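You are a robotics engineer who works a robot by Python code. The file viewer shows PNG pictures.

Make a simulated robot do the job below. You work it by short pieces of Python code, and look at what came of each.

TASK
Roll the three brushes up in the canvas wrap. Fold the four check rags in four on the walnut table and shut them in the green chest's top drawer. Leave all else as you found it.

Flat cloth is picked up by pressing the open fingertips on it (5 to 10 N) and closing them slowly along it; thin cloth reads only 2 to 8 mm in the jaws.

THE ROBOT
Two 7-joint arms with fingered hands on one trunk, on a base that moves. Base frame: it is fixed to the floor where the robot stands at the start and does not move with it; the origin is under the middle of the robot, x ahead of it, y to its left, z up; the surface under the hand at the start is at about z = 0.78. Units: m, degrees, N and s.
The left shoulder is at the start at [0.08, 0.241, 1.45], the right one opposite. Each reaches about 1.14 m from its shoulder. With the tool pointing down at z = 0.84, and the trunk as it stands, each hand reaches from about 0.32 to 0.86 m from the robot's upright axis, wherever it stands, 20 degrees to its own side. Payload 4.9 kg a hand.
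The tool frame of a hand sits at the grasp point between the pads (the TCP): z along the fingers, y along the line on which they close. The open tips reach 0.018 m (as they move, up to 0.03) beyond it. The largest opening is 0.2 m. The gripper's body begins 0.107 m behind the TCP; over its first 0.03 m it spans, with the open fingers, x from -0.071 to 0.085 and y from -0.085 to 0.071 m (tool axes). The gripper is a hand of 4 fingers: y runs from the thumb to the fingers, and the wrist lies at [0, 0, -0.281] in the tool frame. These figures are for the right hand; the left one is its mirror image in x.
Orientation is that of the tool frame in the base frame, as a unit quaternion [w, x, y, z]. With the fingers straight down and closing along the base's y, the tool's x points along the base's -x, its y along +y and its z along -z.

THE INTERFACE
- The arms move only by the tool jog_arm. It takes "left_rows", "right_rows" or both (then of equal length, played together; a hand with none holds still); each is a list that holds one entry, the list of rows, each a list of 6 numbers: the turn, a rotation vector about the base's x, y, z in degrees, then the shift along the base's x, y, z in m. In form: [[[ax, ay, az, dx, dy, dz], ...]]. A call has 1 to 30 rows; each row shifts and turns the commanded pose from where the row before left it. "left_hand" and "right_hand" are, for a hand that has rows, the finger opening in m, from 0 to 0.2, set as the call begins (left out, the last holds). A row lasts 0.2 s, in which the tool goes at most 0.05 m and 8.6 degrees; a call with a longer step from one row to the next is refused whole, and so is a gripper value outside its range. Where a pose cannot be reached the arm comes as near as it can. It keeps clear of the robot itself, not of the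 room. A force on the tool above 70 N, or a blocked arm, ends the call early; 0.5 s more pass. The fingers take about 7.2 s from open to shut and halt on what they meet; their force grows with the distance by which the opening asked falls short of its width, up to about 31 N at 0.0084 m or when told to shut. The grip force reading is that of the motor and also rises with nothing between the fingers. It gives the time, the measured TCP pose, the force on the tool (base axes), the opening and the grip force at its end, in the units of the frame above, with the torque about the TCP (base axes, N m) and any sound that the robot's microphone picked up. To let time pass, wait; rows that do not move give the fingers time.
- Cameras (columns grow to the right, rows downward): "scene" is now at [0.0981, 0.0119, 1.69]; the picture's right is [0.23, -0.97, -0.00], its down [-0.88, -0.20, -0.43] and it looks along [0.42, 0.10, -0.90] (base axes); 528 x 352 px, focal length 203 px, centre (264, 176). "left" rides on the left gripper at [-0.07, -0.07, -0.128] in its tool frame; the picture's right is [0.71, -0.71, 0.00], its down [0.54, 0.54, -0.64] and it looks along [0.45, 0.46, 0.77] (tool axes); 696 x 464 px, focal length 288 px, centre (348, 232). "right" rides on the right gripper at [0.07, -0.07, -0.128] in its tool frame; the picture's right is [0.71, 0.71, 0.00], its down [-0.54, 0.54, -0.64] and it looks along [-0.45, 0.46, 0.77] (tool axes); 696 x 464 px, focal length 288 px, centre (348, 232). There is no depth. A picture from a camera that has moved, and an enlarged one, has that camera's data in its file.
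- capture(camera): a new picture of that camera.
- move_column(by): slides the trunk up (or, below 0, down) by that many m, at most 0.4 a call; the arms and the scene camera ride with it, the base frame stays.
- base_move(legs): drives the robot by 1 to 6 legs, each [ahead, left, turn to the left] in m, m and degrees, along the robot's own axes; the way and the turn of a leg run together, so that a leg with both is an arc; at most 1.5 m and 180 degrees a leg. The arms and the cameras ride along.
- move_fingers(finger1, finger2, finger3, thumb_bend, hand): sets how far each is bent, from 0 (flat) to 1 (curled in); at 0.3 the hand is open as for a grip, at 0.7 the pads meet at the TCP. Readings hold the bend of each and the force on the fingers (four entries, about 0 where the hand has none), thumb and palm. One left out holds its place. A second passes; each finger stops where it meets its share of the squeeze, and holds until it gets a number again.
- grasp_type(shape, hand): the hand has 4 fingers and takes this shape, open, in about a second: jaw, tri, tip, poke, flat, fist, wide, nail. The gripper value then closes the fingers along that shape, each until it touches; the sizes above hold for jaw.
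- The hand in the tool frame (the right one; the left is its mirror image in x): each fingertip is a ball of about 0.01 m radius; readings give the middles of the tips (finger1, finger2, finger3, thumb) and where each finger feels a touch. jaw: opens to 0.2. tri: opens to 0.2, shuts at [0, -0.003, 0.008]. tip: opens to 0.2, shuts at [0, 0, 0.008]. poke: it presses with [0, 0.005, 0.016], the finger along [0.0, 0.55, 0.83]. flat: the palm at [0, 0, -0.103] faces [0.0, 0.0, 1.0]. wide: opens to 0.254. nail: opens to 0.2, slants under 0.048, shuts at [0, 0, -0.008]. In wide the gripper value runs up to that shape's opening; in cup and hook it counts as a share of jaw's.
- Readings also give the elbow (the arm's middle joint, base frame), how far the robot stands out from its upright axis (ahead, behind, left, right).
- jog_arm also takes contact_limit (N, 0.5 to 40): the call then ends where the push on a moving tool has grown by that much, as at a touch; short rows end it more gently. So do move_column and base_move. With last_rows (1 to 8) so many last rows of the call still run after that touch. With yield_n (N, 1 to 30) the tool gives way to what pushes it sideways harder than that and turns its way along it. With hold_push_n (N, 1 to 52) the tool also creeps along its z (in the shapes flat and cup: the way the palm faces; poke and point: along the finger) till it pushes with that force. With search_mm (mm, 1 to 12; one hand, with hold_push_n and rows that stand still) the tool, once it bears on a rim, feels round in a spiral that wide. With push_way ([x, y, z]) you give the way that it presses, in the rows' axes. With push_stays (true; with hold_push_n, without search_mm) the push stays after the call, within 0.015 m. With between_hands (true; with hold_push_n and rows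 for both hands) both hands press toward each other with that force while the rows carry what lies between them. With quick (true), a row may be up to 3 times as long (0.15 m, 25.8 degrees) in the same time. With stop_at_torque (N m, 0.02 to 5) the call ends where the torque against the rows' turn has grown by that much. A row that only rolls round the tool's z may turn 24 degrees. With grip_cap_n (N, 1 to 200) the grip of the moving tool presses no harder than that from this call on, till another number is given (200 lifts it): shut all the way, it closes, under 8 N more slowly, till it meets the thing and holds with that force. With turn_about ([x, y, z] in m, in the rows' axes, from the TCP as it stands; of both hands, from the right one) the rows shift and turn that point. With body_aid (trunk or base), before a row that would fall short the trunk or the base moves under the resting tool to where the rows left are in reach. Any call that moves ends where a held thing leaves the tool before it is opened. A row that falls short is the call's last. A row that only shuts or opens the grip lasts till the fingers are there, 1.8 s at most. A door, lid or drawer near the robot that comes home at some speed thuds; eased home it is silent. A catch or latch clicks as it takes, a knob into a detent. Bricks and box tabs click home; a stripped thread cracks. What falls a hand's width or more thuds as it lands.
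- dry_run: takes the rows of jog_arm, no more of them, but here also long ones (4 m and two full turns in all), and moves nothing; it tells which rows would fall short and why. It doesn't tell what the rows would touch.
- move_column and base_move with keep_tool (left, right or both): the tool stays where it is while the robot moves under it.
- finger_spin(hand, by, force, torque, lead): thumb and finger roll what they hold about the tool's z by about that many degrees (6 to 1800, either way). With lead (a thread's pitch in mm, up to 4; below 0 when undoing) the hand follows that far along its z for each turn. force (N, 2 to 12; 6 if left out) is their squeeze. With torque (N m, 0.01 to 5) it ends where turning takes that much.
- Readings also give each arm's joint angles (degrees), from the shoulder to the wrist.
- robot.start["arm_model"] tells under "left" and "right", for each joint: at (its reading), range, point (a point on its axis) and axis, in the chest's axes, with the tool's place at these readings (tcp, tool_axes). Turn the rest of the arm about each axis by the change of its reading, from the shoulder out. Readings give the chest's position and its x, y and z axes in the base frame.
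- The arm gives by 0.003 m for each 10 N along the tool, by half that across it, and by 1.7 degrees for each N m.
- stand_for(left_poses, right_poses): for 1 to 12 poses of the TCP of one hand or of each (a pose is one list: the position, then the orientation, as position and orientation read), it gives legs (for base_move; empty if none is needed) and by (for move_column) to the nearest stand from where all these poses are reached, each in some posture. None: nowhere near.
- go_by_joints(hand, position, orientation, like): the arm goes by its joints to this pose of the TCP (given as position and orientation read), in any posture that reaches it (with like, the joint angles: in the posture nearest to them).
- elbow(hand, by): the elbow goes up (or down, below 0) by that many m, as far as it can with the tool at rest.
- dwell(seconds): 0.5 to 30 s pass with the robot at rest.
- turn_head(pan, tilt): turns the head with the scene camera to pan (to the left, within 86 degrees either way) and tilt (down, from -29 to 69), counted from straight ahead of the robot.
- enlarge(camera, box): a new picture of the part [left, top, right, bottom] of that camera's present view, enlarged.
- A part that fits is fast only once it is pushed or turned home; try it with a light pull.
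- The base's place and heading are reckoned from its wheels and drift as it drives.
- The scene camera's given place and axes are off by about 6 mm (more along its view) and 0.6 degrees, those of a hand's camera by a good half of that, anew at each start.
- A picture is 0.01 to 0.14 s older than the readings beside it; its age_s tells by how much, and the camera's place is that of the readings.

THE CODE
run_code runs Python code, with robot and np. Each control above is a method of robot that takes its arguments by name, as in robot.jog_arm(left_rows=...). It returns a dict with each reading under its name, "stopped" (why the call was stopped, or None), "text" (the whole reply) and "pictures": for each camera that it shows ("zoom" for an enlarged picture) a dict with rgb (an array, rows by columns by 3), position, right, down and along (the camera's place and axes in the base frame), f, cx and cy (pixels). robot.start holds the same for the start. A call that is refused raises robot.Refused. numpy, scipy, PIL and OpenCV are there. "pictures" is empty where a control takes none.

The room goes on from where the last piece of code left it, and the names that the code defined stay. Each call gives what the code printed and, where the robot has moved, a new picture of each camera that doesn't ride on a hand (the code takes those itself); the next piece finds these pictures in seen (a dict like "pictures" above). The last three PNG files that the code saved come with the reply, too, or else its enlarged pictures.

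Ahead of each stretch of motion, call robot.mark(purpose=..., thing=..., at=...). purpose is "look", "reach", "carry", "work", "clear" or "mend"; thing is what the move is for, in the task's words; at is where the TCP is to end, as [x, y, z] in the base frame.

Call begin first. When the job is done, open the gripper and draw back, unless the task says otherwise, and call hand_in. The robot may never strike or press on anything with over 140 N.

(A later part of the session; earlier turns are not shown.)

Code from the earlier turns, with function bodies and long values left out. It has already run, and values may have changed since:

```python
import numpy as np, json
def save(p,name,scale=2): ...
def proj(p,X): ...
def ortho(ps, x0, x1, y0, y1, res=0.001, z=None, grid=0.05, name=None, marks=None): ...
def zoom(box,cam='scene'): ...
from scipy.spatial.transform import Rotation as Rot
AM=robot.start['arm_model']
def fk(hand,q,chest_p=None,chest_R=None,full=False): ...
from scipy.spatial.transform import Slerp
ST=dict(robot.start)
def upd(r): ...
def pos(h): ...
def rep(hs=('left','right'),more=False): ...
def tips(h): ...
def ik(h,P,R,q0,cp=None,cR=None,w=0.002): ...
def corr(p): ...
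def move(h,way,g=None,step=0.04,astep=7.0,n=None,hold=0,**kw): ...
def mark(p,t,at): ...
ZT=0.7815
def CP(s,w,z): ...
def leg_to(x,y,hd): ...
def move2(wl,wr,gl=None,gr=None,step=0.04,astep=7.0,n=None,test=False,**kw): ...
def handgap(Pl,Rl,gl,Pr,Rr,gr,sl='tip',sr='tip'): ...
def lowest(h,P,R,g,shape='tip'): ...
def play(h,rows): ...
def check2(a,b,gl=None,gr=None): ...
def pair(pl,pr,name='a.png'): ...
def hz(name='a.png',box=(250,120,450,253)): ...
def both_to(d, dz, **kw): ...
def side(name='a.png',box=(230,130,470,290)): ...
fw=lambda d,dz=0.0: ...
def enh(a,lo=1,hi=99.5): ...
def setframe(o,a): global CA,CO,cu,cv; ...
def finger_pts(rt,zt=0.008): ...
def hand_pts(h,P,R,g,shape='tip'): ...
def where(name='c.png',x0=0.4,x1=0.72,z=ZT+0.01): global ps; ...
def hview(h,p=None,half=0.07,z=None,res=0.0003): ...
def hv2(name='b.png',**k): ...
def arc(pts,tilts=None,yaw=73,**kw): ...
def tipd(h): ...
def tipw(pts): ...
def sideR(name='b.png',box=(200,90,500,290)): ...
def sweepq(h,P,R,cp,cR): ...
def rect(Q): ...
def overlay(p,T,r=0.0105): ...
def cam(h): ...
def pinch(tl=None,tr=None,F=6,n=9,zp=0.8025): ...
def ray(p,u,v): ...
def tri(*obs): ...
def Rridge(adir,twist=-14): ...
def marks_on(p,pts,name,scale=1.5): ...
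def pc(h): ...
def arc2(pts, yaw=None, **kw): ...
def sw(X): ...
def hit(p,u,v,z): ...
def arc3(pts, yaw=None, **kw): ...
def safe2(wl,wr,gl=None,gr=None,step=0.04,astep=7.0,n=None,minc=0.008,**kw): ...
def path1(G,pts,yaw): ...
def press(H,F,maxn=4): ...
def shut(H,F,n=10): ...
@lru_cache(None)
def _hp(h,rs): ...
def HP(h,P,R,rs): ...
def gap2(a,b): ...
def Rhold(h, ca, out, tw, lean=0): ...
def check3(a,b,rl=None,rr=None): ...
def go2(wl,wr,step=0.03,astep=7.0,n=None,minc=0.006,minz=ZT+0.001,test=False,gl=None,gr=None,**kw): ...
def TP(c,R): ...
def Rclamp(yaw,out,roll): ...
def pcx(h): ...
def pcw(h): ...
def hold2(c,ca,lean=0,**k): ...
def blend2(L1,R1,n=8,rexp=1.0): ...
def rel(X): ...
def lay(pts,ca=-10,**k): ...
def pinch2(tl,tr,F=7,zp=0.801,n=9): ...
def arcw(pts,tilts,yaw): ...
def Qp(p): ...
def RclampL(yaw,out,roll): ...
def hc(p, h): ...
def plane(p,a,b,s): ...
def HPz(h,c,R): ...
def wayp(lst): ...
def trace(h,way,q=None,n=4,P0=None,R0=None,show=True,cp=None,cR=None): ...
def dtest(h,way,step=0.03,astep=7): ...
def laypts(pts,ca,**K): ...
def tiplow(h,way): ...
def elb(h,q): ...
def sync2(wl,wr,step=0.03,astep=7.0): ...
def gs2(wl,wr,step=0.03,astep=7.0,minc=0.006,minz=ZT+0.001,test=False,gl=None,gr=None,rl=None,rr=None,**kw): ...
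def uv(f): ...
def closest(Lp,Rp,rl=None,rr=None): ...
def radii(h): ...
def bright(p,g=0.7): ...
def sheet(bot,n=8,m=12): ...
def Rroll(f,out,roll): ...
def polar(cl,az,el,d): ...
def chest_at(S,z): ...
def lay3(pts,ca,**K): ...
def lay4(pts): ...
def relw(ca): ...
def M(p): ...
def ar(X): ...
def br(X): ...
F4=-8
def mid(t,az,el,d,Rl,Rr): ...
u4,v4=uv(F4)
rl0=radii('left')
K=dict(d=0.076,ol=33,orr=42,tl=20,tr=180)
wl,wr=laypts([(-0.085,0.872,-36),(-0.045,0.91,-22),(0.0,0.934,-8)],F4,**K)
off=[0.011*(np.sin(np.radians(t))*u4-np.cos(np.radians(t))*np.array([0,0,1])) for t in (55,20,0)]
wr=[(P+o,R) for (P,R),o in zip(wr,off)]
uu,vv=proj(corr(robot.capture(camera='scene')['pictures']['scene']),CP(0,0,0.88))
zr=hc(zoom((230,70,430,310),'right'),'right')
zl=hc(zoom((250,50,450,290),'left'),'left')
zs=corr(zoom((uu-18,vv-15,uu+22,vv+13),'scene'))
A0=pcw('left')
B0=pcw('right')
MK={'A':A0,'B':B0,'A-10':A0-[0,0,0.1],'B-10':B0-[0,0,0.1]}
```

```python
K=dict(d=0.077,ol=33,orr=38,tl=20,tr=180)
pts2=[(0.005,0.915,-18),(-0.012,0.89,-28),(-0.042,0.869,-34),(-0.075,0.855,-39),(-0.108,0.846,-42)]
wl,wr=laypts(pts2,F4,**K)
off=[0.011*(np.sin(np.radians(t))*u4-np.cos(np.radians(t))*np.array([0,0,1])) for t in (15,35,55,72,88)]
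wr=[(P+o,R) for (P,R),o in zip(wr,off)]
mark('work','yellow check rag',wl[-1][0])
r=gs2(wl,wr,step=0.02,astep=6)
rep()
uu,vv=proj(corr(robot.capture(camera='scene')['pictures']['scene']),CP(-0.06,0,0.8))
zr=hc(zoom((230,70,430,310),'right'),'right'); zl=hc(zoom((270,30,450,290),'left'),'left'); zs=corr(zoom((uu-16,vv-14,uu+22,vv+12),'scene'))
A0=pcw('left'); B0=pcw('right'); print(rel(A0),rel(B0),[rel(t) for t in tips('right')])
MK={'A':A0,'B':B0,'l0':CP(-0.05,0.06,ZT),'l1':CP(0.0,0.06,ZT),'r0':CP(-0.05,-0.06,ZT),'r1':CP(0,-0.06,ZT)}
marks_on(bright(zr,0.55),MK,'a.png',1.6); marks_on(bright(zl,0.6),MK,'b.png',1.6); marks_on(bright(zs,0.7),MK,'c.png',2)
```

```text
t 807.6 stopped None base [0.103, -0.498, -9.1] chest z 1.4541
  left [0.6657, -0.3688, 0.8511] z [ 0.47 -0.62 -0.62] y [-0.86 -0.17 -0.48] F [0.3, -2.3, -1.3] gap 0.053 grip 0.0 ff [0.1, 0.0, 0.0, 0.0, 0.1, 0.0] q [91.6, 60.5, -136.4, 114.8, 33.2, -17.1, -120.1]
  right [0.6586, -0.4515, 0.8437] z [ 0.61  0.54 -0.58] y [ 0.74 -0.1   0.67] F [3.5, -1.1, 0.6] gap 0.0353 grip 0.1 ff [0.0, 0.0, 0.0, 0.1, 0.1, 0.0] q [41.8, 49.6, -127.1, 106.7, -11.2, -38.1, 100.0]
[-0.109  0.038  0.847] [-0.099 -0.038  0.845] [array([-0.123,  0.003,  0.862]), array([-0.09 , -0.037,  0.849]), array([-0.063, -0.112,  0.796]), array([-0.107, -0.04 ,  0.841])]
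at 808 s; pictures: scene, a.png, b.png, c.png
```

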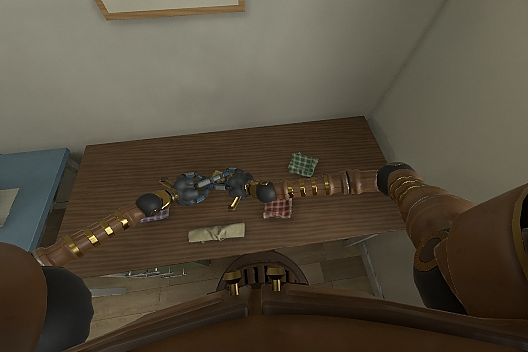

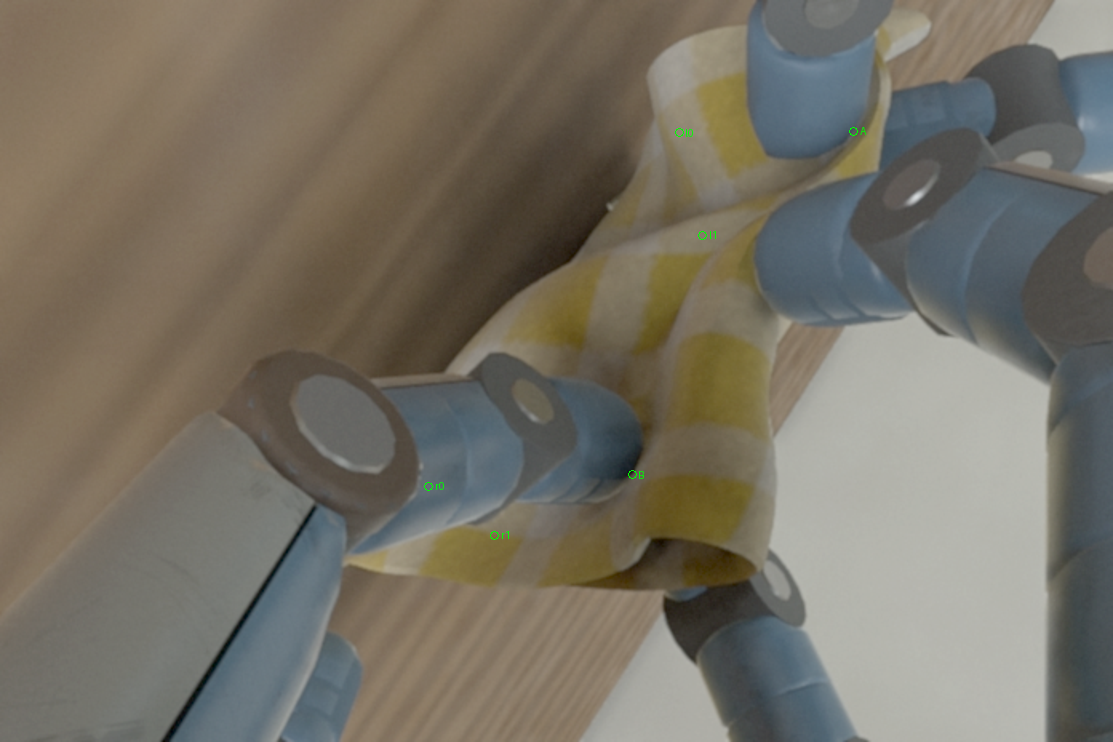

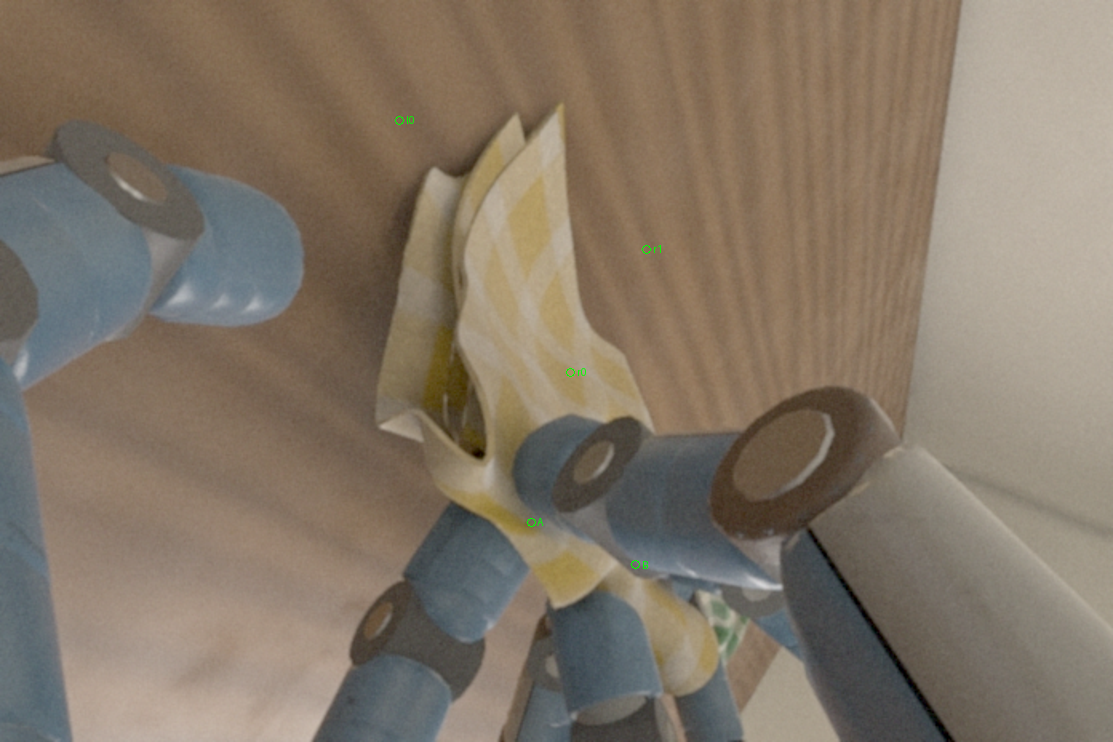

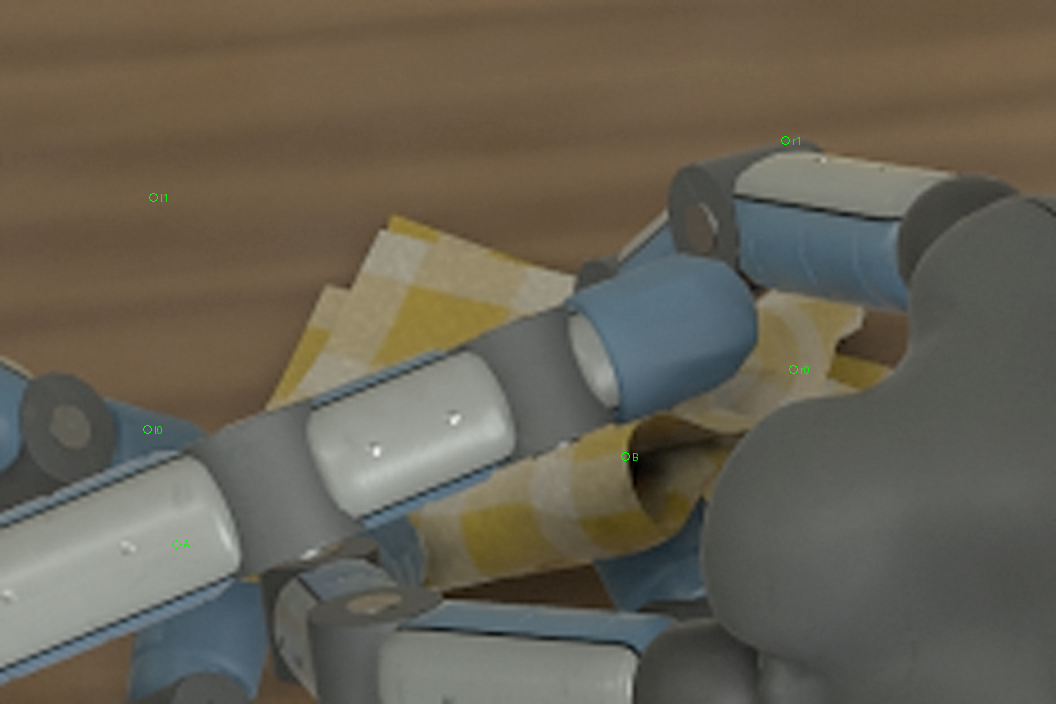

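```python
rel_=[(-0.124,0.846,-42,0.088),(-0.143,0.85,-40,0.118),(-0.147,0.872,-32,0.16),(-0.135,0.915,-20,0.20)]
rl_,rr_=relw(F4); rr_=[(P+0.008*u4,R) for P,R in rr_]
for P,R in rr_:
    H=HP('right',P,R,(0.05,0.03,0.095,0.03)); m=(H[:,0]-H[:,3]<0.595)&(H[:,1]-H[:,3]<-0.575); print(P.round(3),(H[m,2]-H[m,3]).min().round(3) if m.any() else None)
mark('clear','yellow check rag',rl_[-1][0])
upd(robot.move_fingers(hand='left',finger2=0.62,thumb_bend=0.65))
upd(robot.move_fingers(hand='right',finger2=0.63,thumb_bend=0.64))
r=gs2(rl_,rr_,step=0.022,astep=6)
rep()
pl=cam('left'); pr=cam('right'); pair(bright(pl,0.8),bright(pr,0.8),'a.png')
zs=corr(zoom((uu-24,vv-16,uu+24,vv+16),'scene')); ortho(bright(zs),0.56,0.82,-0.56,-0.28,res=0.0004,z=ZT+0.01,name='z.png');
```

```text
[ 0.64  -0.454  0.844] 0.855
[ 0.619 -0.467  0.848] 0.838
[ 0.612 -0.487  0.872] 0.845
[ 0.621 -0.508  0.917] 0.906
t 812.5 stopped None base [0.103, -0.498, -9.1] chest z 1.4548
  left [0.6491, -0.3045, 0.9194] z [ 0.21 -0.58 -0.79] y [-0.98 -0.15 -0.15] F [-0.1, -2.1, 0.0] gap 0.0561 grip 0.0 ff [0.0, 0.0, 0.1, 0.0, 0.1, 0.1] q [72.8, 91.0, -139.3, 120.6, 66.3, -10.7, -111.9]
  right [0.6221, -0.5082, 0.9164] z [ 0.36  0.57 -0.74] y [ 0.93 -0.13  0.34] F [-0.7, -0.4, -2.1] gap 0.0406 grip 0.0 ff [0.0, 0.1, 0.0, 0.0, 0.0, 0.1] q [40.2, 71.5, -127.0, 119.4, 23.3, -34.3, 103.9]
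at 812 s; pictures: scene, a.png, z.png
```

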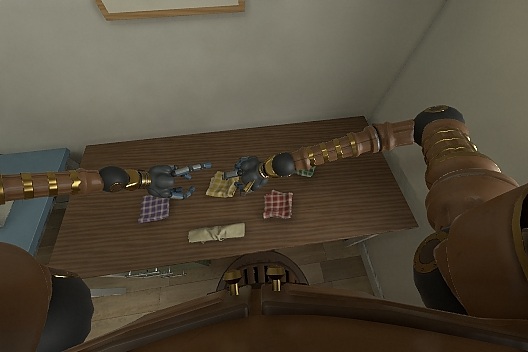

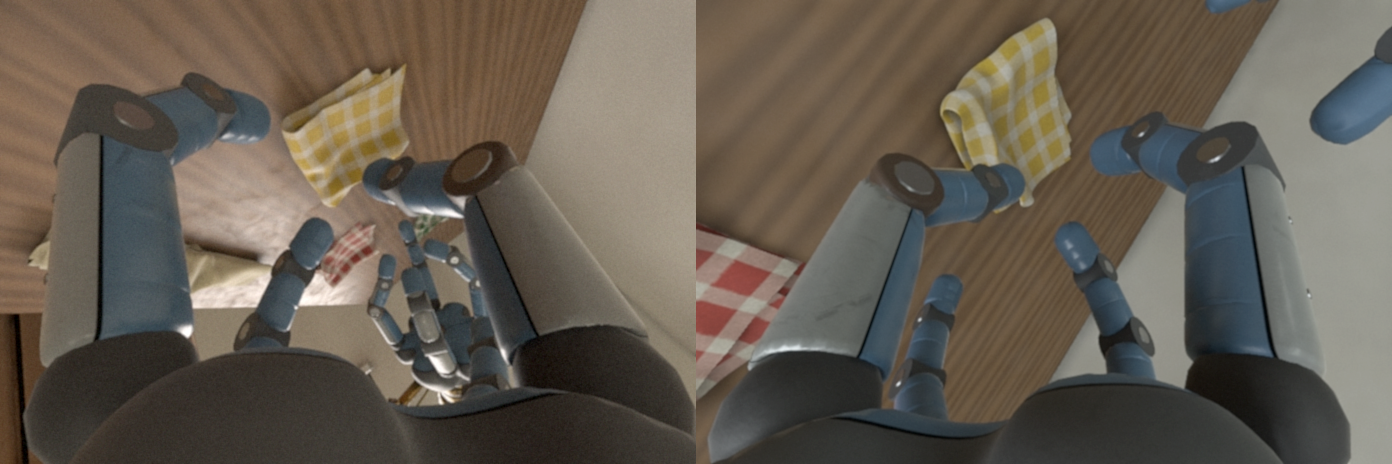

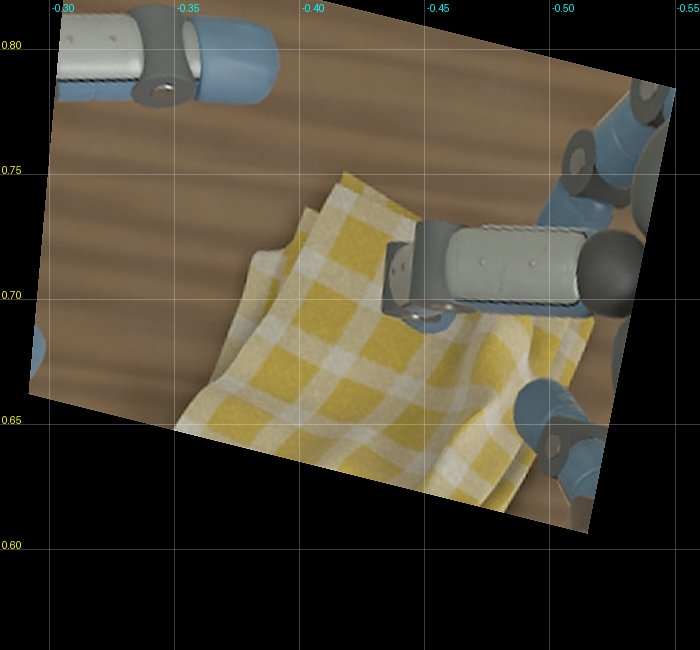

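```python
ps=corr(cam('scene'))
zs=corr(zoom([195,160,255,205])); ortho(bright(zs),0.55,0.80,-0.56,-0.30,res=0.0004,z=ZT+0.01,name='a.png')
zs2=corr(zoom([250,180,310,225])); ortho(bright(zs2),0.38,0.63,-0.79,-0.53,res=0.0004,z=ZT+0.01,name='b.png')
for r_ in (0.01,0.02,0.03,0.04,0.067): print(r_,np.round(finger_pts(r_),3).tolist())
HC0=np.array([0.3885,0.0525,0.569]); CH=-5.5; uc,vc=uv(CH)
def Rhand(tilt,flip=False):   # fingers toward the chest, tilted down; closing across the bar
    return Rhold('left',CH,0,180 if flip else 0,-(90-tilt))
from itertools import product
for cz in (1.45,1.35,1.27):
  cp,cR=chest_at(ST['robot x, y, heading'],cz)
  for tilt,flip in product((20,35),(False,True)):
    R=Rhand(tilt,flip); best=None
    for q0 in ([0,40,0,60,0,0,0],[-30,40,-60,60,60,60,-90],[-30,40,60,60,-60,60,90],[30,40,-90,60,90,-60,-90],[-30,50,-90,60,90,60,0],[-40,30,0,50,0,70,0]):
        q,ep,ea=ik('left',HC0,R,q0,cp,cR)
        if ep<0.002 and ea<1:
            q2=trace('left',[(HC0-0.33*uc,R)],q=q,P0=HC0,R0=R,show=False,cp=cp,cR=cR); e=np.linalg.norm(fk('left',q2,cp,cR)[0]-(HC0-0.33*uc))
            print(cz,tilt,flip,q,q2,round(e,3)); break
```

```text
0.01 [[0.058, -0.11], [0.047, -0.043], [0.028, -0.008], [0.01, 0.008]]
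0.02 [[0.058, -0.11], [0.057, -0.042], [0.039, -0.006], [0.02, 0.008]]
0.03 [[0.058, -0.11], [0.066, -0.042], [0.049, -0.006], [0.03, 0.008]]
0.04 [[0.058, -0.11], [0.073, -0.044], [0.059, -0.006], [0.04, 0.008]]
0.067 [[0.058, -0.11], [0.088, -0.049], [0.083, -0.01], [0.067, 0.008]]
1.45 20 False [ 106.5   15.4   18.6   20.  -129.1   86.3 -148.6] [ 106.5   14.7   58.9   50.7 -163.5  108.3 -152.4] 0.089
1.45 20 True [-52.1 -31.1  39.6  19.   12.1  70.2  21.2] [-27.8 -40.4  33.9  11.   -3.4  84.2  20.9] 0.055
1.45 35 False [ -20.   -35.1   49.4   55.8  -48.    42.6 -128.9] [ -27.4  -39.    63.1   11.   -38.9   77.8 -154.4] 0.018
1.45 35 True [-37.4 -44.9  32.9  55.8  -0.5  36.   27.8] [-30.8 -41.3  30.5  11.   -3.   76.6  22.3] 0.019
1.35 20 False [  -8.3  -36.5   50.4   64.3  -46.6   56.1 -130. ] [ -25.3  -41.7   65.8   11.1  -36.1   95.8 -153.8] 0.013
1.35 20 True [-28.1 -48.8  34.1  64.3  -2.4  47.9  27.4] [-28.2 -44.1  34.1  11.1  -2.5  94.7  23. ] 0.013
1.35 35 False [ -11.1  -45.7   43.3   80.5  -59.2   36.4 -110.3] [  -6.3  -50.9   55.    47.4  -47.4   72.  -138. ] 0.0
1.35 35 True [-33.2 -58.7  29.2  80.5   3.2  24.8  28.6] [-22.4 -61.6  22.1  47.4   0.8  64.7  23.8] 0.001
1.27 20 False [  -0.3  -42.7   47.5   82.3  -53.5   52.3 -117.7] [  -5.4  -50.5   60.9   44.3  -42.5   88.7 -139.2] 0.001
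1.27 20 True [-24.5 -58.6  32.5  82.3  -1.3  39.8  29.7] [-18.3 -61.1  28.7  44.3  -2.2  82.5  25.8] 0.001
1.27 35 False [ -9.7 -53.9  42.3  95.2 -64.6  32.7 -98. ] [   1.8  -59.4   53.    67.2  -49.8   68.7 -127.8] 0.0
1.27 35 True [-27.2 -65.5  32.2  95.1 -13.7  19.2  45.3] [ -4.3 -65.4  43.   67.2 -34.4  62.8  45.1] 0.001
at 812 s; pictures: a.png, b.png
```

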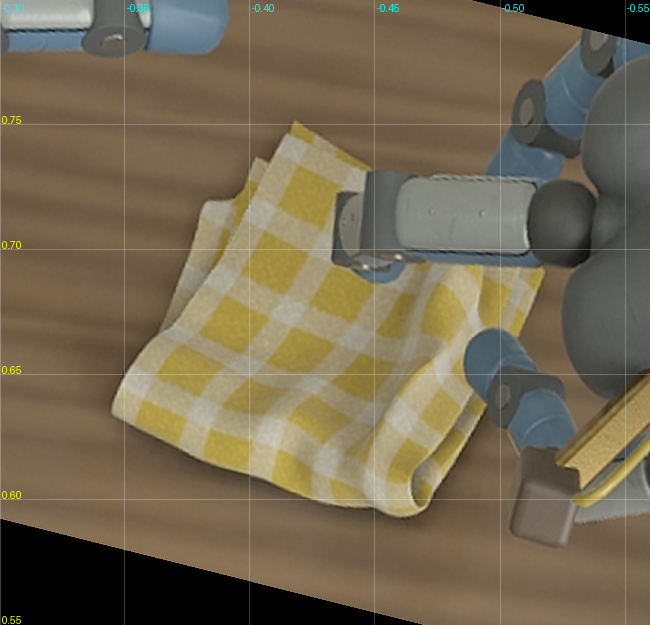

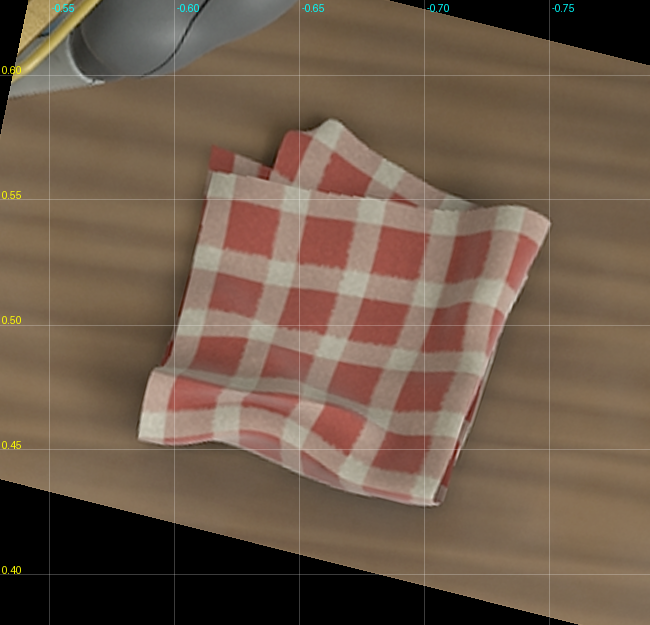

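```python
print(AM['left']['axis'],AM['left']['point'],AM['left']['at'])
for S in [ST['robot x, y, heading'],(0.08,-0.47,10),(0.06,-0.45,25)]:
 for cz in (1.35,1.27):
  cp,cR=chest_at(S,cz)
  for tilt in (30,):
    R=Rhand(tilt); z_=R.apply([0,0,1]); q0=np.array(ST['left_joint angles']); P0,R0=fk('left',q0,cp,cR); R0=Rot.from_matrix(R0)
    way=[(np.array([0.42,-0.05,0.92]),Rhand(65)),(np.array([0.27,0.06,0.80]),Rhand(45)),(HC0-0.08*z_,R),(HC0,R),(HC0-0.16*uc,R),(HC0-0.33*uc,R)]
    print('==',S,cz,tilt); q=trace('left',way,q=q0,P0=P0,R0=R0,cp=cp,cR=cR); print(fk('left',q,cp,cR,True)[0][[0,3,5]].round(2).tolist())
```

```text
[[-0.0033, 0.0016, 1.0], [-0.9382, -0.346, -0.0026], [-0.2376, 0.6387, 0.7318], [0.4724, -0.5823, 0.6616], [-0.6827, -0.7165, -0.1432], [0.7235, -0.6903, 0.0045], [-0.0056, 0.0006, 1.0]] [[0.0748, 0.2434, 0.1103], [0.0752, 0.2432, 0.0], [0.1071, 0.1575, -0.0982], [0.2166, -0.0216, -0.334], [0.3298, 0.0571, -0.3456], [0.5215, 0.2583, -0.3054], [0.5219, 0.2582, -0.3754]] [-69.76, 42.81, 104.09, 113.59, -41.69, -98.04, 43.74]
== [0.103, -0.498, -9.1] 1.35 30
left [ 0.42 -0.05  0.92] [ 106.5  117.  -146.5  146.5   21.3  -26.  -105.8] 0.032 5.2
left [0.27 0.06 0.8 ] [ 106.5  108.1 -146.5  135.1   37.7  -32.1 -124.6] 0.1819 32.5
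left [0.32  0.059 0.609] [ 106.5   74.6 -146.5   91.6   62.3  -10.7 -171.5] 0.2221 34.3
left [0.388 0.052 0.569] [ 106.5   31.6 -146.5    2.5   26.3   81.2 -147.8] 0.0837 12.8
left [0.229 0.068 0.569] [ 106.5   38.3 -146.5    2.5    8.6   82.  -138. ] 0.1582 21.6
left [0.06  0.084 0.569] [ 106.5   44.  -146.5    2.5  -11.6   83.1 -129.6] 0.234 38.6
[[0.22, -0.27, 1.46], [0.2, 0.02, 1.0], [0.15, 0.31, 0.72]]
== [0.103, -0.498, -9.1] 1.27 30
left [ 0.42 -0.05  0.92] [ 106.5  123.5 -146.5  146.5   15.3  -17.4  -98.1] 0.066 4.8
left [0.27 0.06 0.8 ] [ 106.5  120.3 -146.5  144.9   29.   -30.1 -110.6] 0.1714 30.6
left [0.32  0.059 0.609] [ 106.5   87.9 -146.5  105.9   67.9  -11.7 -170.8] 0.2117 35.9
left [0.388 0.052 0.569] [ 106.5   78.  -146.5   95.3   62.7   -3.4 -171.5] 0.1831 27.4
left [0.229 0.068 0.569] [ 106.5   84.9 -146.5  103.2   68.9  -21.7 -171.5] 0.2605 45.3
left [0.06  0.084 0.569] [ 106.5   88.2 -146.5  106.5   73.4  -37.8 -171.5] 0.35 61.5
[[0.22, -0.27, 1.38], [0.18, 0.18, 1.22], [0.42, 0.12, 0.88]]
== (0.08, -0.47, 10) 1.35 30
left [ 0.42 -0.05  0.92] [  89.4   98.9 -131.6  146.5   34.1  -45.  -118.9] 0.0121 1.5
left [0.27 0.06 0.8 ] [ 106.5   97.1 -146.5  128.6   22.9  -12.5 -135.4] 0.0741 12.8
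left [0.32  0.059 0.609] [ 106.5   58.  -146.5   70.     6.3   35.6 -141.9] 0.092 13.2
left [0.388 0.052 0.569] [ 106.5   52.7 -146.5   71.3   18.    27.3 -155.4] 0.0538 6.8
left [0.229 0.068 0.569] [ 104.9   28.9 -144.9    2.5   15.    88.  -155.5] 0.0755 13.5
left [0.06  0.084 0.569] [ 106.5   37.6 -146.5    2.5    1.8   90.3 -148.4] 0.0995 15.6
[[0.11, -0.21, 1.46], [0.02, 0.01, 0.97], [-0.11, 0.25, 0.66]]
== (0.08, -0.47, 10) 1.27 30
left [ 0.42 -0.05  0.92] [  91.5  109.8 -119.9  146.5   59.3  -38.  -131.3] 0.0325 5.2
left [0.27 0.06 0.8 ] [ 106.5  108.8 -146.5  137.7   -3.2  -11.7 -104.3] 0.0631 10.7
left [0.32  0.059 0.609] [ 106.5   74.5 -146.5   98.5    8.5   13.4 -135.1] 0.0962 14.5
left [0.388 0.052 0.569] [ 106.5   65.2 -146.5   92.4   29.1   13.6 -160.3] 0.0615 8.5
left [0.229 0.068 0.569] [ 104.5   31.9 -138.1    2.5    8.    96.2 -152.7] 0.1132 20.1
left [0.06  0.084 0.569] [ 106.5   41.  -146.5    2.5    2.1   99.5 -147.2] 0.1174 20.2
[[0.11, -0.21, 1.38], [0.01, 0.03, 0.91], [-0.12, 0.28, 0.61]]
== (0.06, -0.45, 25) 1.35 30
left [ 0.42 -0.05  0.92] [  61.3   97.7 -126.6  141.7   37.8  -49.8 -111. ] 0.0 0.0
left [0.27 0.06 0.8 ] [ 106.    82.6 -146.5  128.8    4.2  -14.2 -135. ] 0.0 0.0
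left [0.32  0.059 0.609] [ 106.5   54.2 -146.5   88.8    4.8   14.6 -151.1] 0.0174 2.5
left [0.388 0.052 0.569] [ 103.    45.6 -143.9   81.7   13.    13.  -161.7] 0.0 0.0
left [0.229 0.068 0.569] [ 106.5   52.1 -146.5   71.8   -4.8   33.2 -143.6] 0.0471 7.1
left [0.06  0.084 0.569] [ 106.5   36.  -146.5   14.5    2.2   85.5 -157.1] 0.0672 12.0
[[0.03, -0.19, 1.46], [-0.11, -0.01, 0.97], [-0.22, 0.17, 0.6]]
== (0.06, -0.45, 25) 1.27 30
left [ 0.42 -0.05  0.92] [  62.   110.4 -119.1  146.3   49.   -45.  -109.8] 0.0 0.0
left [0.27 0.06 0.8 ] [ 106.4   91.5 -141.8  137.8   10.3  -15.9 -134.4] 0.0 0.0
left [0.32  0.059 0.609] [ 106.5   63.3 -146.5  103.6 -158.8   -7.1   17.4] 0.0172 2.5
left [0.388 0.052 0.569] [ 104.4   53.7 -144.5   96.8 -145.1   -5.5    0. ] 0.0 0.0
left [0.229 0.068 0.569] [ 106.5   64.5 -146.5   98.  -163.5  -10.1   23. ] 0.0858 4.1
left [0.06  0.084 0.569] [  98.4   32.5 -146.5    2.5 -163.5  -98.7   24.2] 0.1083 20.0
[[0.03, -0.19, 1.38], [-0.07, -0.01, 0.87], [-0.21, 0.18, 0.53]]
at 812 s; pictures: none, as the robot has not moved
```

```python
def tr2(h,way,q,cp,cR,n=4):
    P0,R0=fk(h,q,cp,cR); R0=Rot.from_matrix(R0); out=[]; worst=0
    for P,R in way:
        s=Slerp([0,1],Rot.concatenate([R0,R]))
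        for t_ in np.linspace(0,1,n+1)[1:]:
            q,ep,ea=ik(h,P0*(1-t_)+np.array(P)*t_,s(t_),q,cp,cR); worst=max(worst,ep)
        P0,R0=np.array(P),R; out.append(q)
    return out,round(worst,3)
q0=np.array(ST['left_joint angles'])
for S in [(0.08,-0.47,45),(0.08,-0.47,55),(0.04,-0.45,45),(0.0,-0.45,45),(0.0,-0.45,35)]:
 for cz in (1.36,1.28):
    cp,cR=chest_at(S,cz); R=Rhand(30); z_=R.apply([0,0,1])
    way=[(np.array([0.25,0.09,0.80]),Rhand(45)),(HC0-0.08*z_,R),(HC0,R),(HC0-0.16*uc,R),(HC0-0.33*uc,R)]
    o,w=tr2('left',way,q0,cp,cR); print(S,cz,'start',fk('left',q0,cp,cR)[0].round(2),w,o[2],o[4])
```

```text
(0.08, -0.47, 45) 1.36 start [0.24 0.08 0.83] 0.0 [  69.2   43.9 -134.6   71.5   13.5   15.2 -155.8] [ 104.6   53.9 -146.5   70.2  -15.5   41.  -143.5]
(0.08, -0.47, 45) 1.28 start [0.24 0.08 0.75] 0.005 [  73.8   51.2 -135.8   87.7   14.3    6.3 -154.4] [ 106.5   63.2 -146.5   85.5  -17.7   35.6 -136.8]
(0.08, -0.47, 55) 1.36 start [0.14 0.1  0.83] 0.0 [  50.6   44.2 -130.4   65.8   17.5   16.7 -155. ] [  86.6   54.3 -146.5   68.7   -6.1   38.7 -146.6]
(0.08, -0.47, 55) 1.28 start [0.14 0.1  0.75] 0.0 [  56.5   51.4 -131.9   82.7   18.2    7.3 -154.1] [  90.5   63.4 -146.5   85.2   -9.2   32.1 -140.8]
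(0.04, -0.45, 45) 1.36 start [0.2  0.1  0.83] 0.0 [  66.1   40.6 -130.7   70.8    9.7   12.  -153.4] [ 105.4   52.1 -146.5   74.3  -19.    36.  -141. ]
(0.04, -0.45, 45) 1.28 start [0.2  0.1  0.75] 0.006 [  70.7   47.8 -132.8   87.    10.4    2.7 -151.3] [ 106.5   61.3 -146.5   89.3  -21.6   30.5 -133.4]
(0.0, -0.45, 45) 1.36 start [0.16 0.1  0.83] 0.0 [  59.4   39.1 -125.6   67.2    9.    11.2 -151.4] [ 100.9   51.5 -146.5   75.4  -14.5   31.9 -142.5]
(0.0, -0.45, 45) 1.28 start [0.16 0.1  0.75] 0.0 [  64.8   46.2 -128.6   83.9    9.5    1.5 -148.7] [ 104.3   59.8 -146.5   91.2  -20.2   25.6 -133.7]
(0.0, -0.45, 35) 1.36 start [0.25 0.07 0.83] 0.029 [  78.7   39.1 -131.4   72.6    5.1   10.4 -151.3] [ 106.5   52.  -146.5   67.8  -12.1   40.9 -143.1]
(0.0, -0.45, 35) 1.28 start [0.25 0.07 0.75] 0.04 [  82.6   46.5 -133.6   88.7    6.2    1.2 -148.9] [ 106.5   63.  -146.5   85.5  -14.9   32.9 -134.1]
at 812 s; pictures: none, as the robot has not moved
```

```python
for P,R in [((0.29,-1.04,1.05),Rhold('right',-45,10,180,-10)),((0.33,-1.0,1.05),Rhold('right',-45,5,180,0)),((0.36,-1.02,1.05),Rhold('right',-50,0,180,-15))]:
    way=[(np.array([0.57,-0.68,1.0]),Rhold('right',-20,25,180,-15)),(np.array(P),R)]
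    q=trace('right',way,show=False); print(dtest('right',way,step=0.04),q,elb('right',q))
```

```text
(19, 'right hand would fall short: row 10, 11, 12, 13, 14, 15, 16, 17, 18 (row 10: joint 4 at its end (1 is at the shoulder); short by 0.017 m and 1.0 degrees; another posture ') [ 103.2  123.5 -143.1  145.7   46.1  -22.3   90.6] [[ 0.018 -1.115  1.676]
 [ 0.222 -1.041  1.322]]
(18, 'right hand would fall short: row 12, 14 (row 12: joint 4 at its end (1 is at the shoulder); short by 0.025 m and 2.0 degrees; another posture of the arm reaches the last ') [  88.5  123.5 -139.9  144.1   71.1  -29.7   85.3] [[ 0.118 -1.134  1.677]
 [ 0.313 -1.017  1.33 ]]
(18, 'right hand would fall short: row 11, 12, 13, 14, 15, 16, 17 (row 11: joint 4 at its end (1 is at the shoulder); short by 0.035 m and 4.0 degrees; the last pose is in reac') [  94.7  110.4 -129.8  146.5   50.5  -53.3  103.5] [[ 0.072 -1.167  1.588]
 [ 0.325 -0.98   1.318]]
at 812 s; pictures: scene
```

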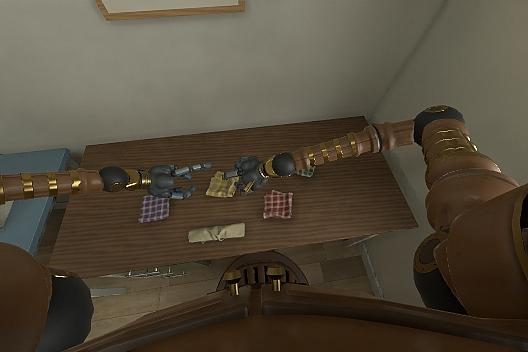

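```python
for P,R in [((0.50,-1.03,1.05),Rhold('right',-35,0,180,-20)),((0.50,-1.03,1.05),Rhold('right',-35,-10,180,-30)),((0.52,-1.02,1.05),Rhold('right',-30,-5,180,-10))]:
    way=[(np.array([0.62,-0.68,1.0]),Rhold('right',-15,22,180,-18)),(np.array(P),R)]
    q=trace('right',way,show=False); print(dtest('right',way,step=0.04),q,elb('right',q))
```

```text
(17, 'every row is in reach') [  75.6  115.5 -133.   137.8   46.9  -44.4  105.4] [[ 0.212 -1.155  1.624]
 [ 0.421 -0.975  1.314]]
(17, 'every row is in reach') [  70.5  108.9 -133.7  142.    35.7  -68.   117.9] [[ 0.251 -1.164  1.574]
 [ 0.415 -0.911  1.289]]
(16, 'every row is in reach') [  64.6  119.9 -135.3  130.5   71.3  -40.9   88.4] [[ 0.284 -1.121  1.654]
 [ 0.49  -0.974  1.325]]
at 812 s; pictures: scene
```

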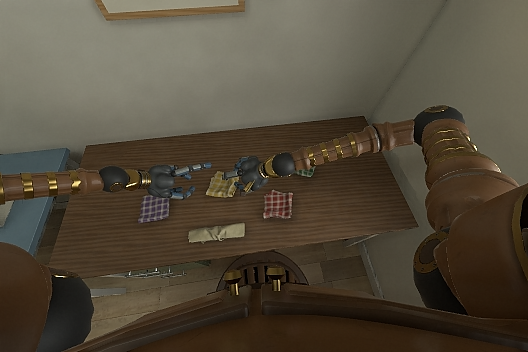

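```python
way=[(np.array([0.62,-0.68,0.98]),Rhold('right',-15,22,180,-18)),(np.array([0.51,-1.02,1.01]),Rhold('right',-33,0,180,-15))]
print(dtest('right',way,step=0.04))
mark('clear','yellow check rag',way[-1][0])
move('right',way,step=0.04)
rep('right',True)
zs=corr(zoom([195,160,255,205])); ortho(bright(zs),0.55,0.80,-0.56,-0.30,res=0.0004,z=ZT+0.01,name='a.png')
zs2=corr(zoom([275,142,335,187])); ortho(bright(zs2),0.56,0.81,-0.97,-0.71,res=0.0004,z=ZT+0.01,name='b.png');
```

```text
(16, 'every row is in reach')
t 816.6 stopped None base [0.103, -0.498, -9.1] chest z 1.4557
  right [0.5101, -1.0206, 1.0099] z [ 0.21 -0.14 -0.97] y [ 0.81 -0.53  0.26] F [-0.6, -0.8, 0.2] gap 0.0406 grip 0.0 ff [0.1, 0.1, 0.0, 0.0, 0.0, 0.1] q [78.3, 104.2, -127.8, 132.9, 54.7, -51.8, 91.0]
    tips [[0.0502, 0.0001, 0.0079], [-0.0004, 0.0266, 0.0077], [-0.0952, -0.0001, 0.0072], [-0.0003, -0.025, 0.0083]] bend [0.54, 0.63, 0.36, 0.64] T [-0.19, -0.21, 0.01] elbow [0.195, -1.186, 1.541]
at 817 s; pictures: scene, a.png, b.png
```

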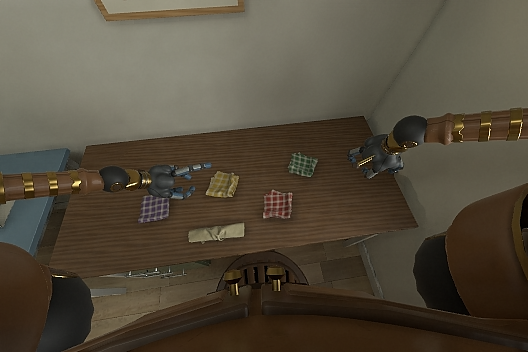

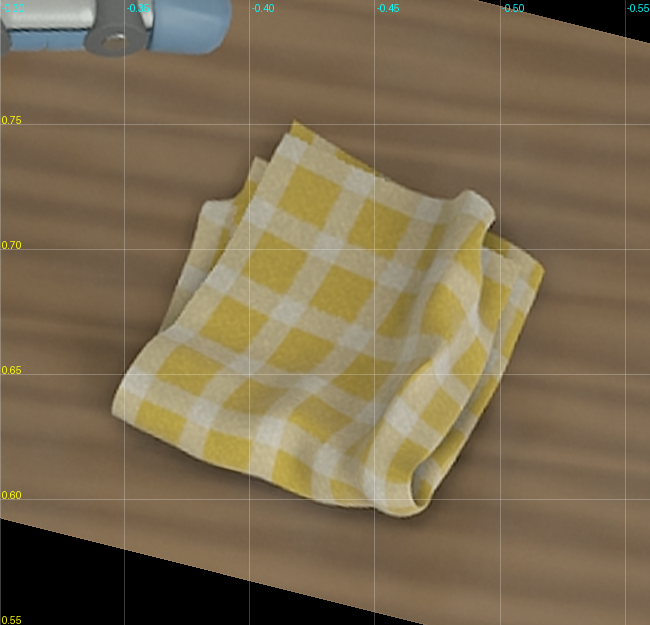

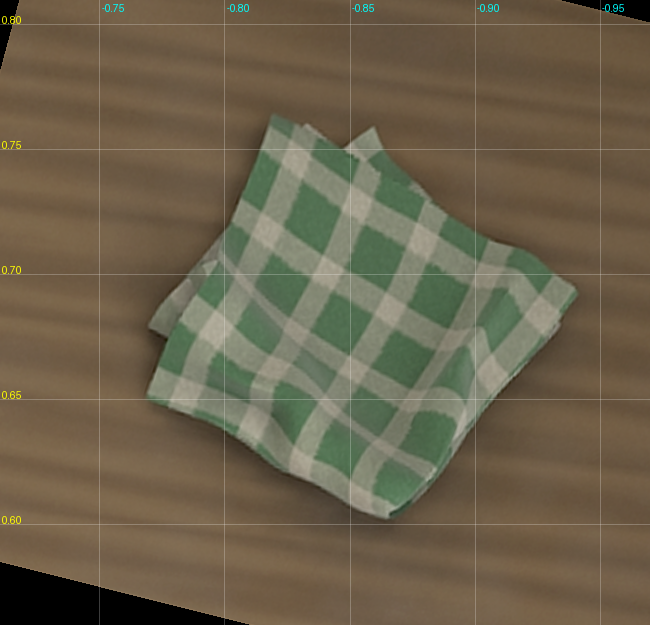

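```python
print(ST['left_elbow'],ST['stands out'])
mark('look','green chest',pos('left'))
upd(robot.turn_head(pan=80,tilt=50))
ps=corr(cam('scene'))
marks_on(bright(ps,0.7),{'e1':[-0.36,0.1,0],'e0':[0,0.2,0],'h':HC0,'d':HC0-0.33*uc},'a.png',2)
```

```text
[0.441, 0.117, 1.432] [0.57, 0.3, 0.75, 0.76]
at 819 s; pictures: scene, a.png
```

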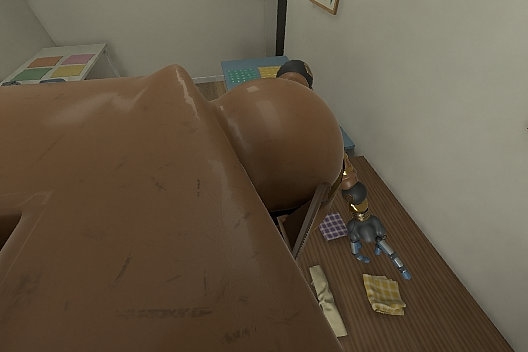

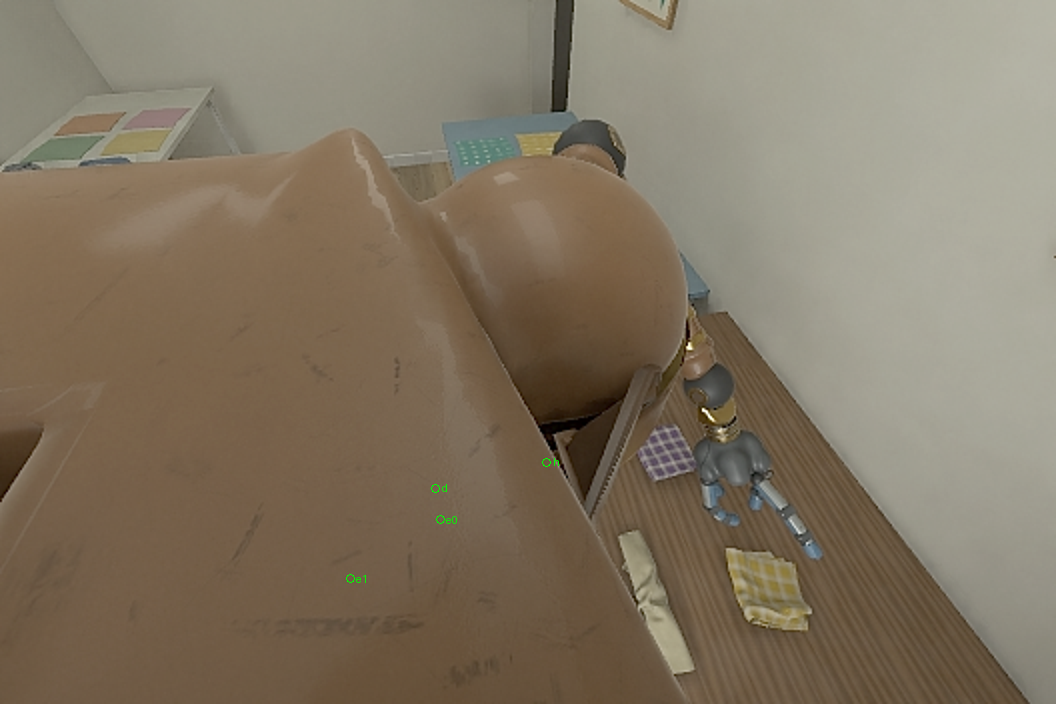

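```python
mark('reach','top drawer of the green chest',HC0)
upd(robot.turn_head(pan=5,tilt=62))
lg=leg_to(0.06,-0.47,50); print(lg)
upd(robot.base_move(legs=[lg]))
rep()
if not ST['stopped']:
    upd(robot.move_column(by=-0.09)); rep()
ps=corr(cam('scene')); uu,vv=proj(ps,HC0); print(uu,vv)
zc3=corr(zoom([uu-60,vv-40,uu+60,vv+40])); marks_on(bright(zc3,0.55),{'h':HC0,'L':HC0+0.083*vc,'R':HC0-0.083*vc},'c.png',2)
pl=cam('left'); marks_on(bright(pl,0.7),{'h':HC0,'L':HC0+0.083*vc,'R':HC0-0.083*vc},'a.png',1.5)
```

```text
[-0.03193927653286548, 0.04304865055564619, 59.1]
t 823.5 stopped None base [0.0557, -0.4715, 49.8] chest z 1.4557
  left [0.1773, 0.0979, 0.9196] z [ 0.6  -0.12 -0.79] y [-0.38 -0.91 -0.15] F [0.8, -1.7, -1.3] gap 0.0561 grip 0.0 ff [0.1, 0.0, 0.0, 0.0, 0.0, 0.1] q [72.6, 90.9, -139.4, 120.3, 66.4, -10.4, -112.0]
  right [0.7165, -0.3908, 1.0102] z [ 0.23  0.11 -0.97] y [0.87 0.42 0.26] F [-0.3, -0.6, -0.5] gap 0.0406 grip 0.1 ff [0.0, 0.0, 0.0, 0.1, 0.0, 0.0] q [78.2, 104.2, -127.8, 133.0, 54.8, -51.9, 91.1]
t 825.2 stopped None base [0.0557, -0.4715, 49.8] chest z 1.3667
  left [0.1775, 0.0976, 0.8302] z [ 0.6  -0.12 -0.79] y [-0.38 -0.91 -0.15] F [1.6, -0.9, -2.0] gap 0.0561 grip 0.0 ff [0.1, 0.0, 0.0, 0.1, 0.0, 0.0] q [72.5, 90.9, -139.5, 120.2, 66.3, -10.4, -111.9]
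  right [0.7164, -0.3912, 0.9206] z [ 0.23  0.11 -0.97] y [0.87 0.42 0.26] F [-1.2, -1.6, 0.0] gap 0.0406 grip 0.0 ff [0.0, 0.1, 0.0, 0.0, 0.0, 0.1] q [78.2, 104.1, -127.8, 132.9, 54.7, -51.9, 91.0]
257.267541616454 181.10039252512644
at 825 s; pictures: scene, c.png, a.png
```

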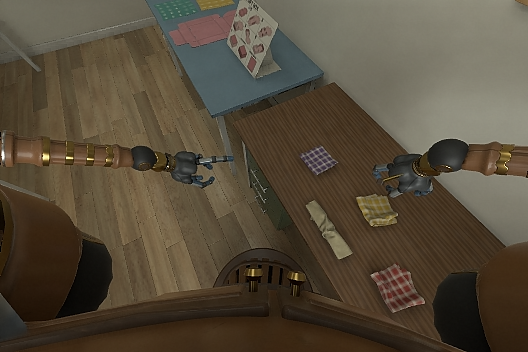

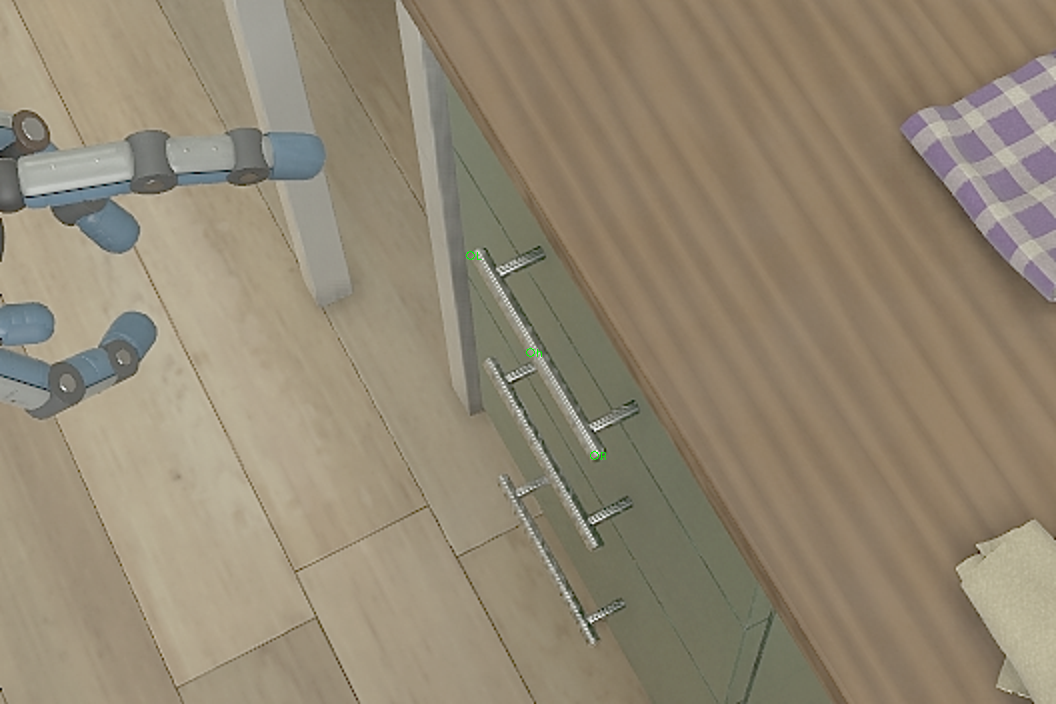

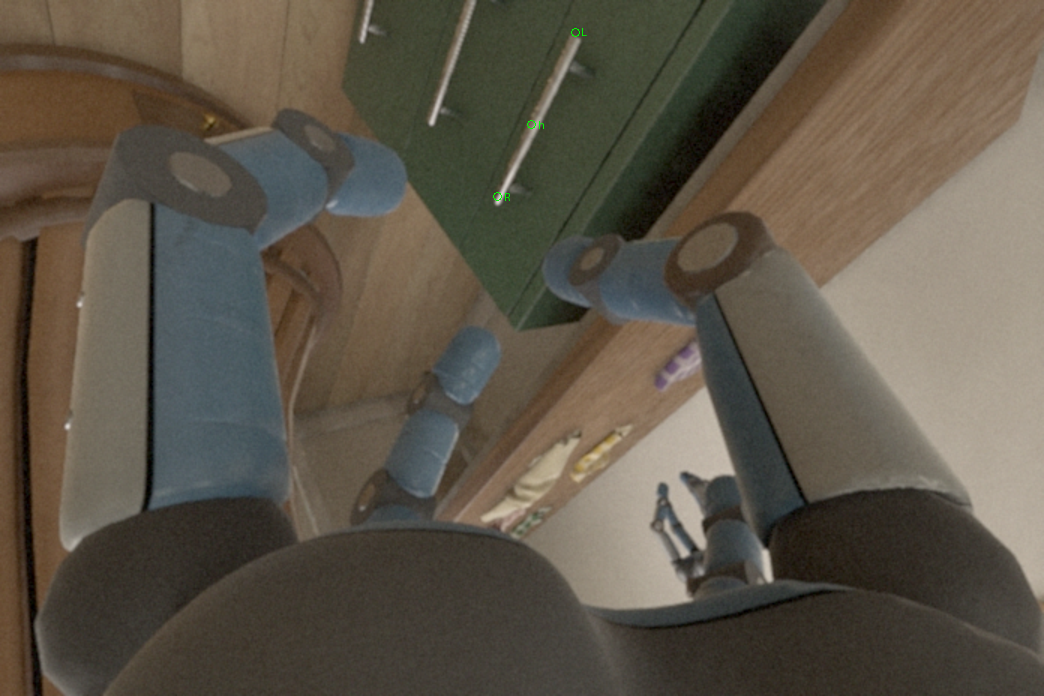

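```python
zl=hc(zoom((270,0,490,230),'left'),'left'); save(bright(zl,0.5),'a.png',1.6)
print(zl['rgb'].shape)
zc4=corr(zoom([uu-18,vv-18,uu+36,vv+40])); save(bright(zc4,0.5),'b.png',2)
```

```text
(464, 696, 3)
at 825 s; pictures: a.png, b.png
```

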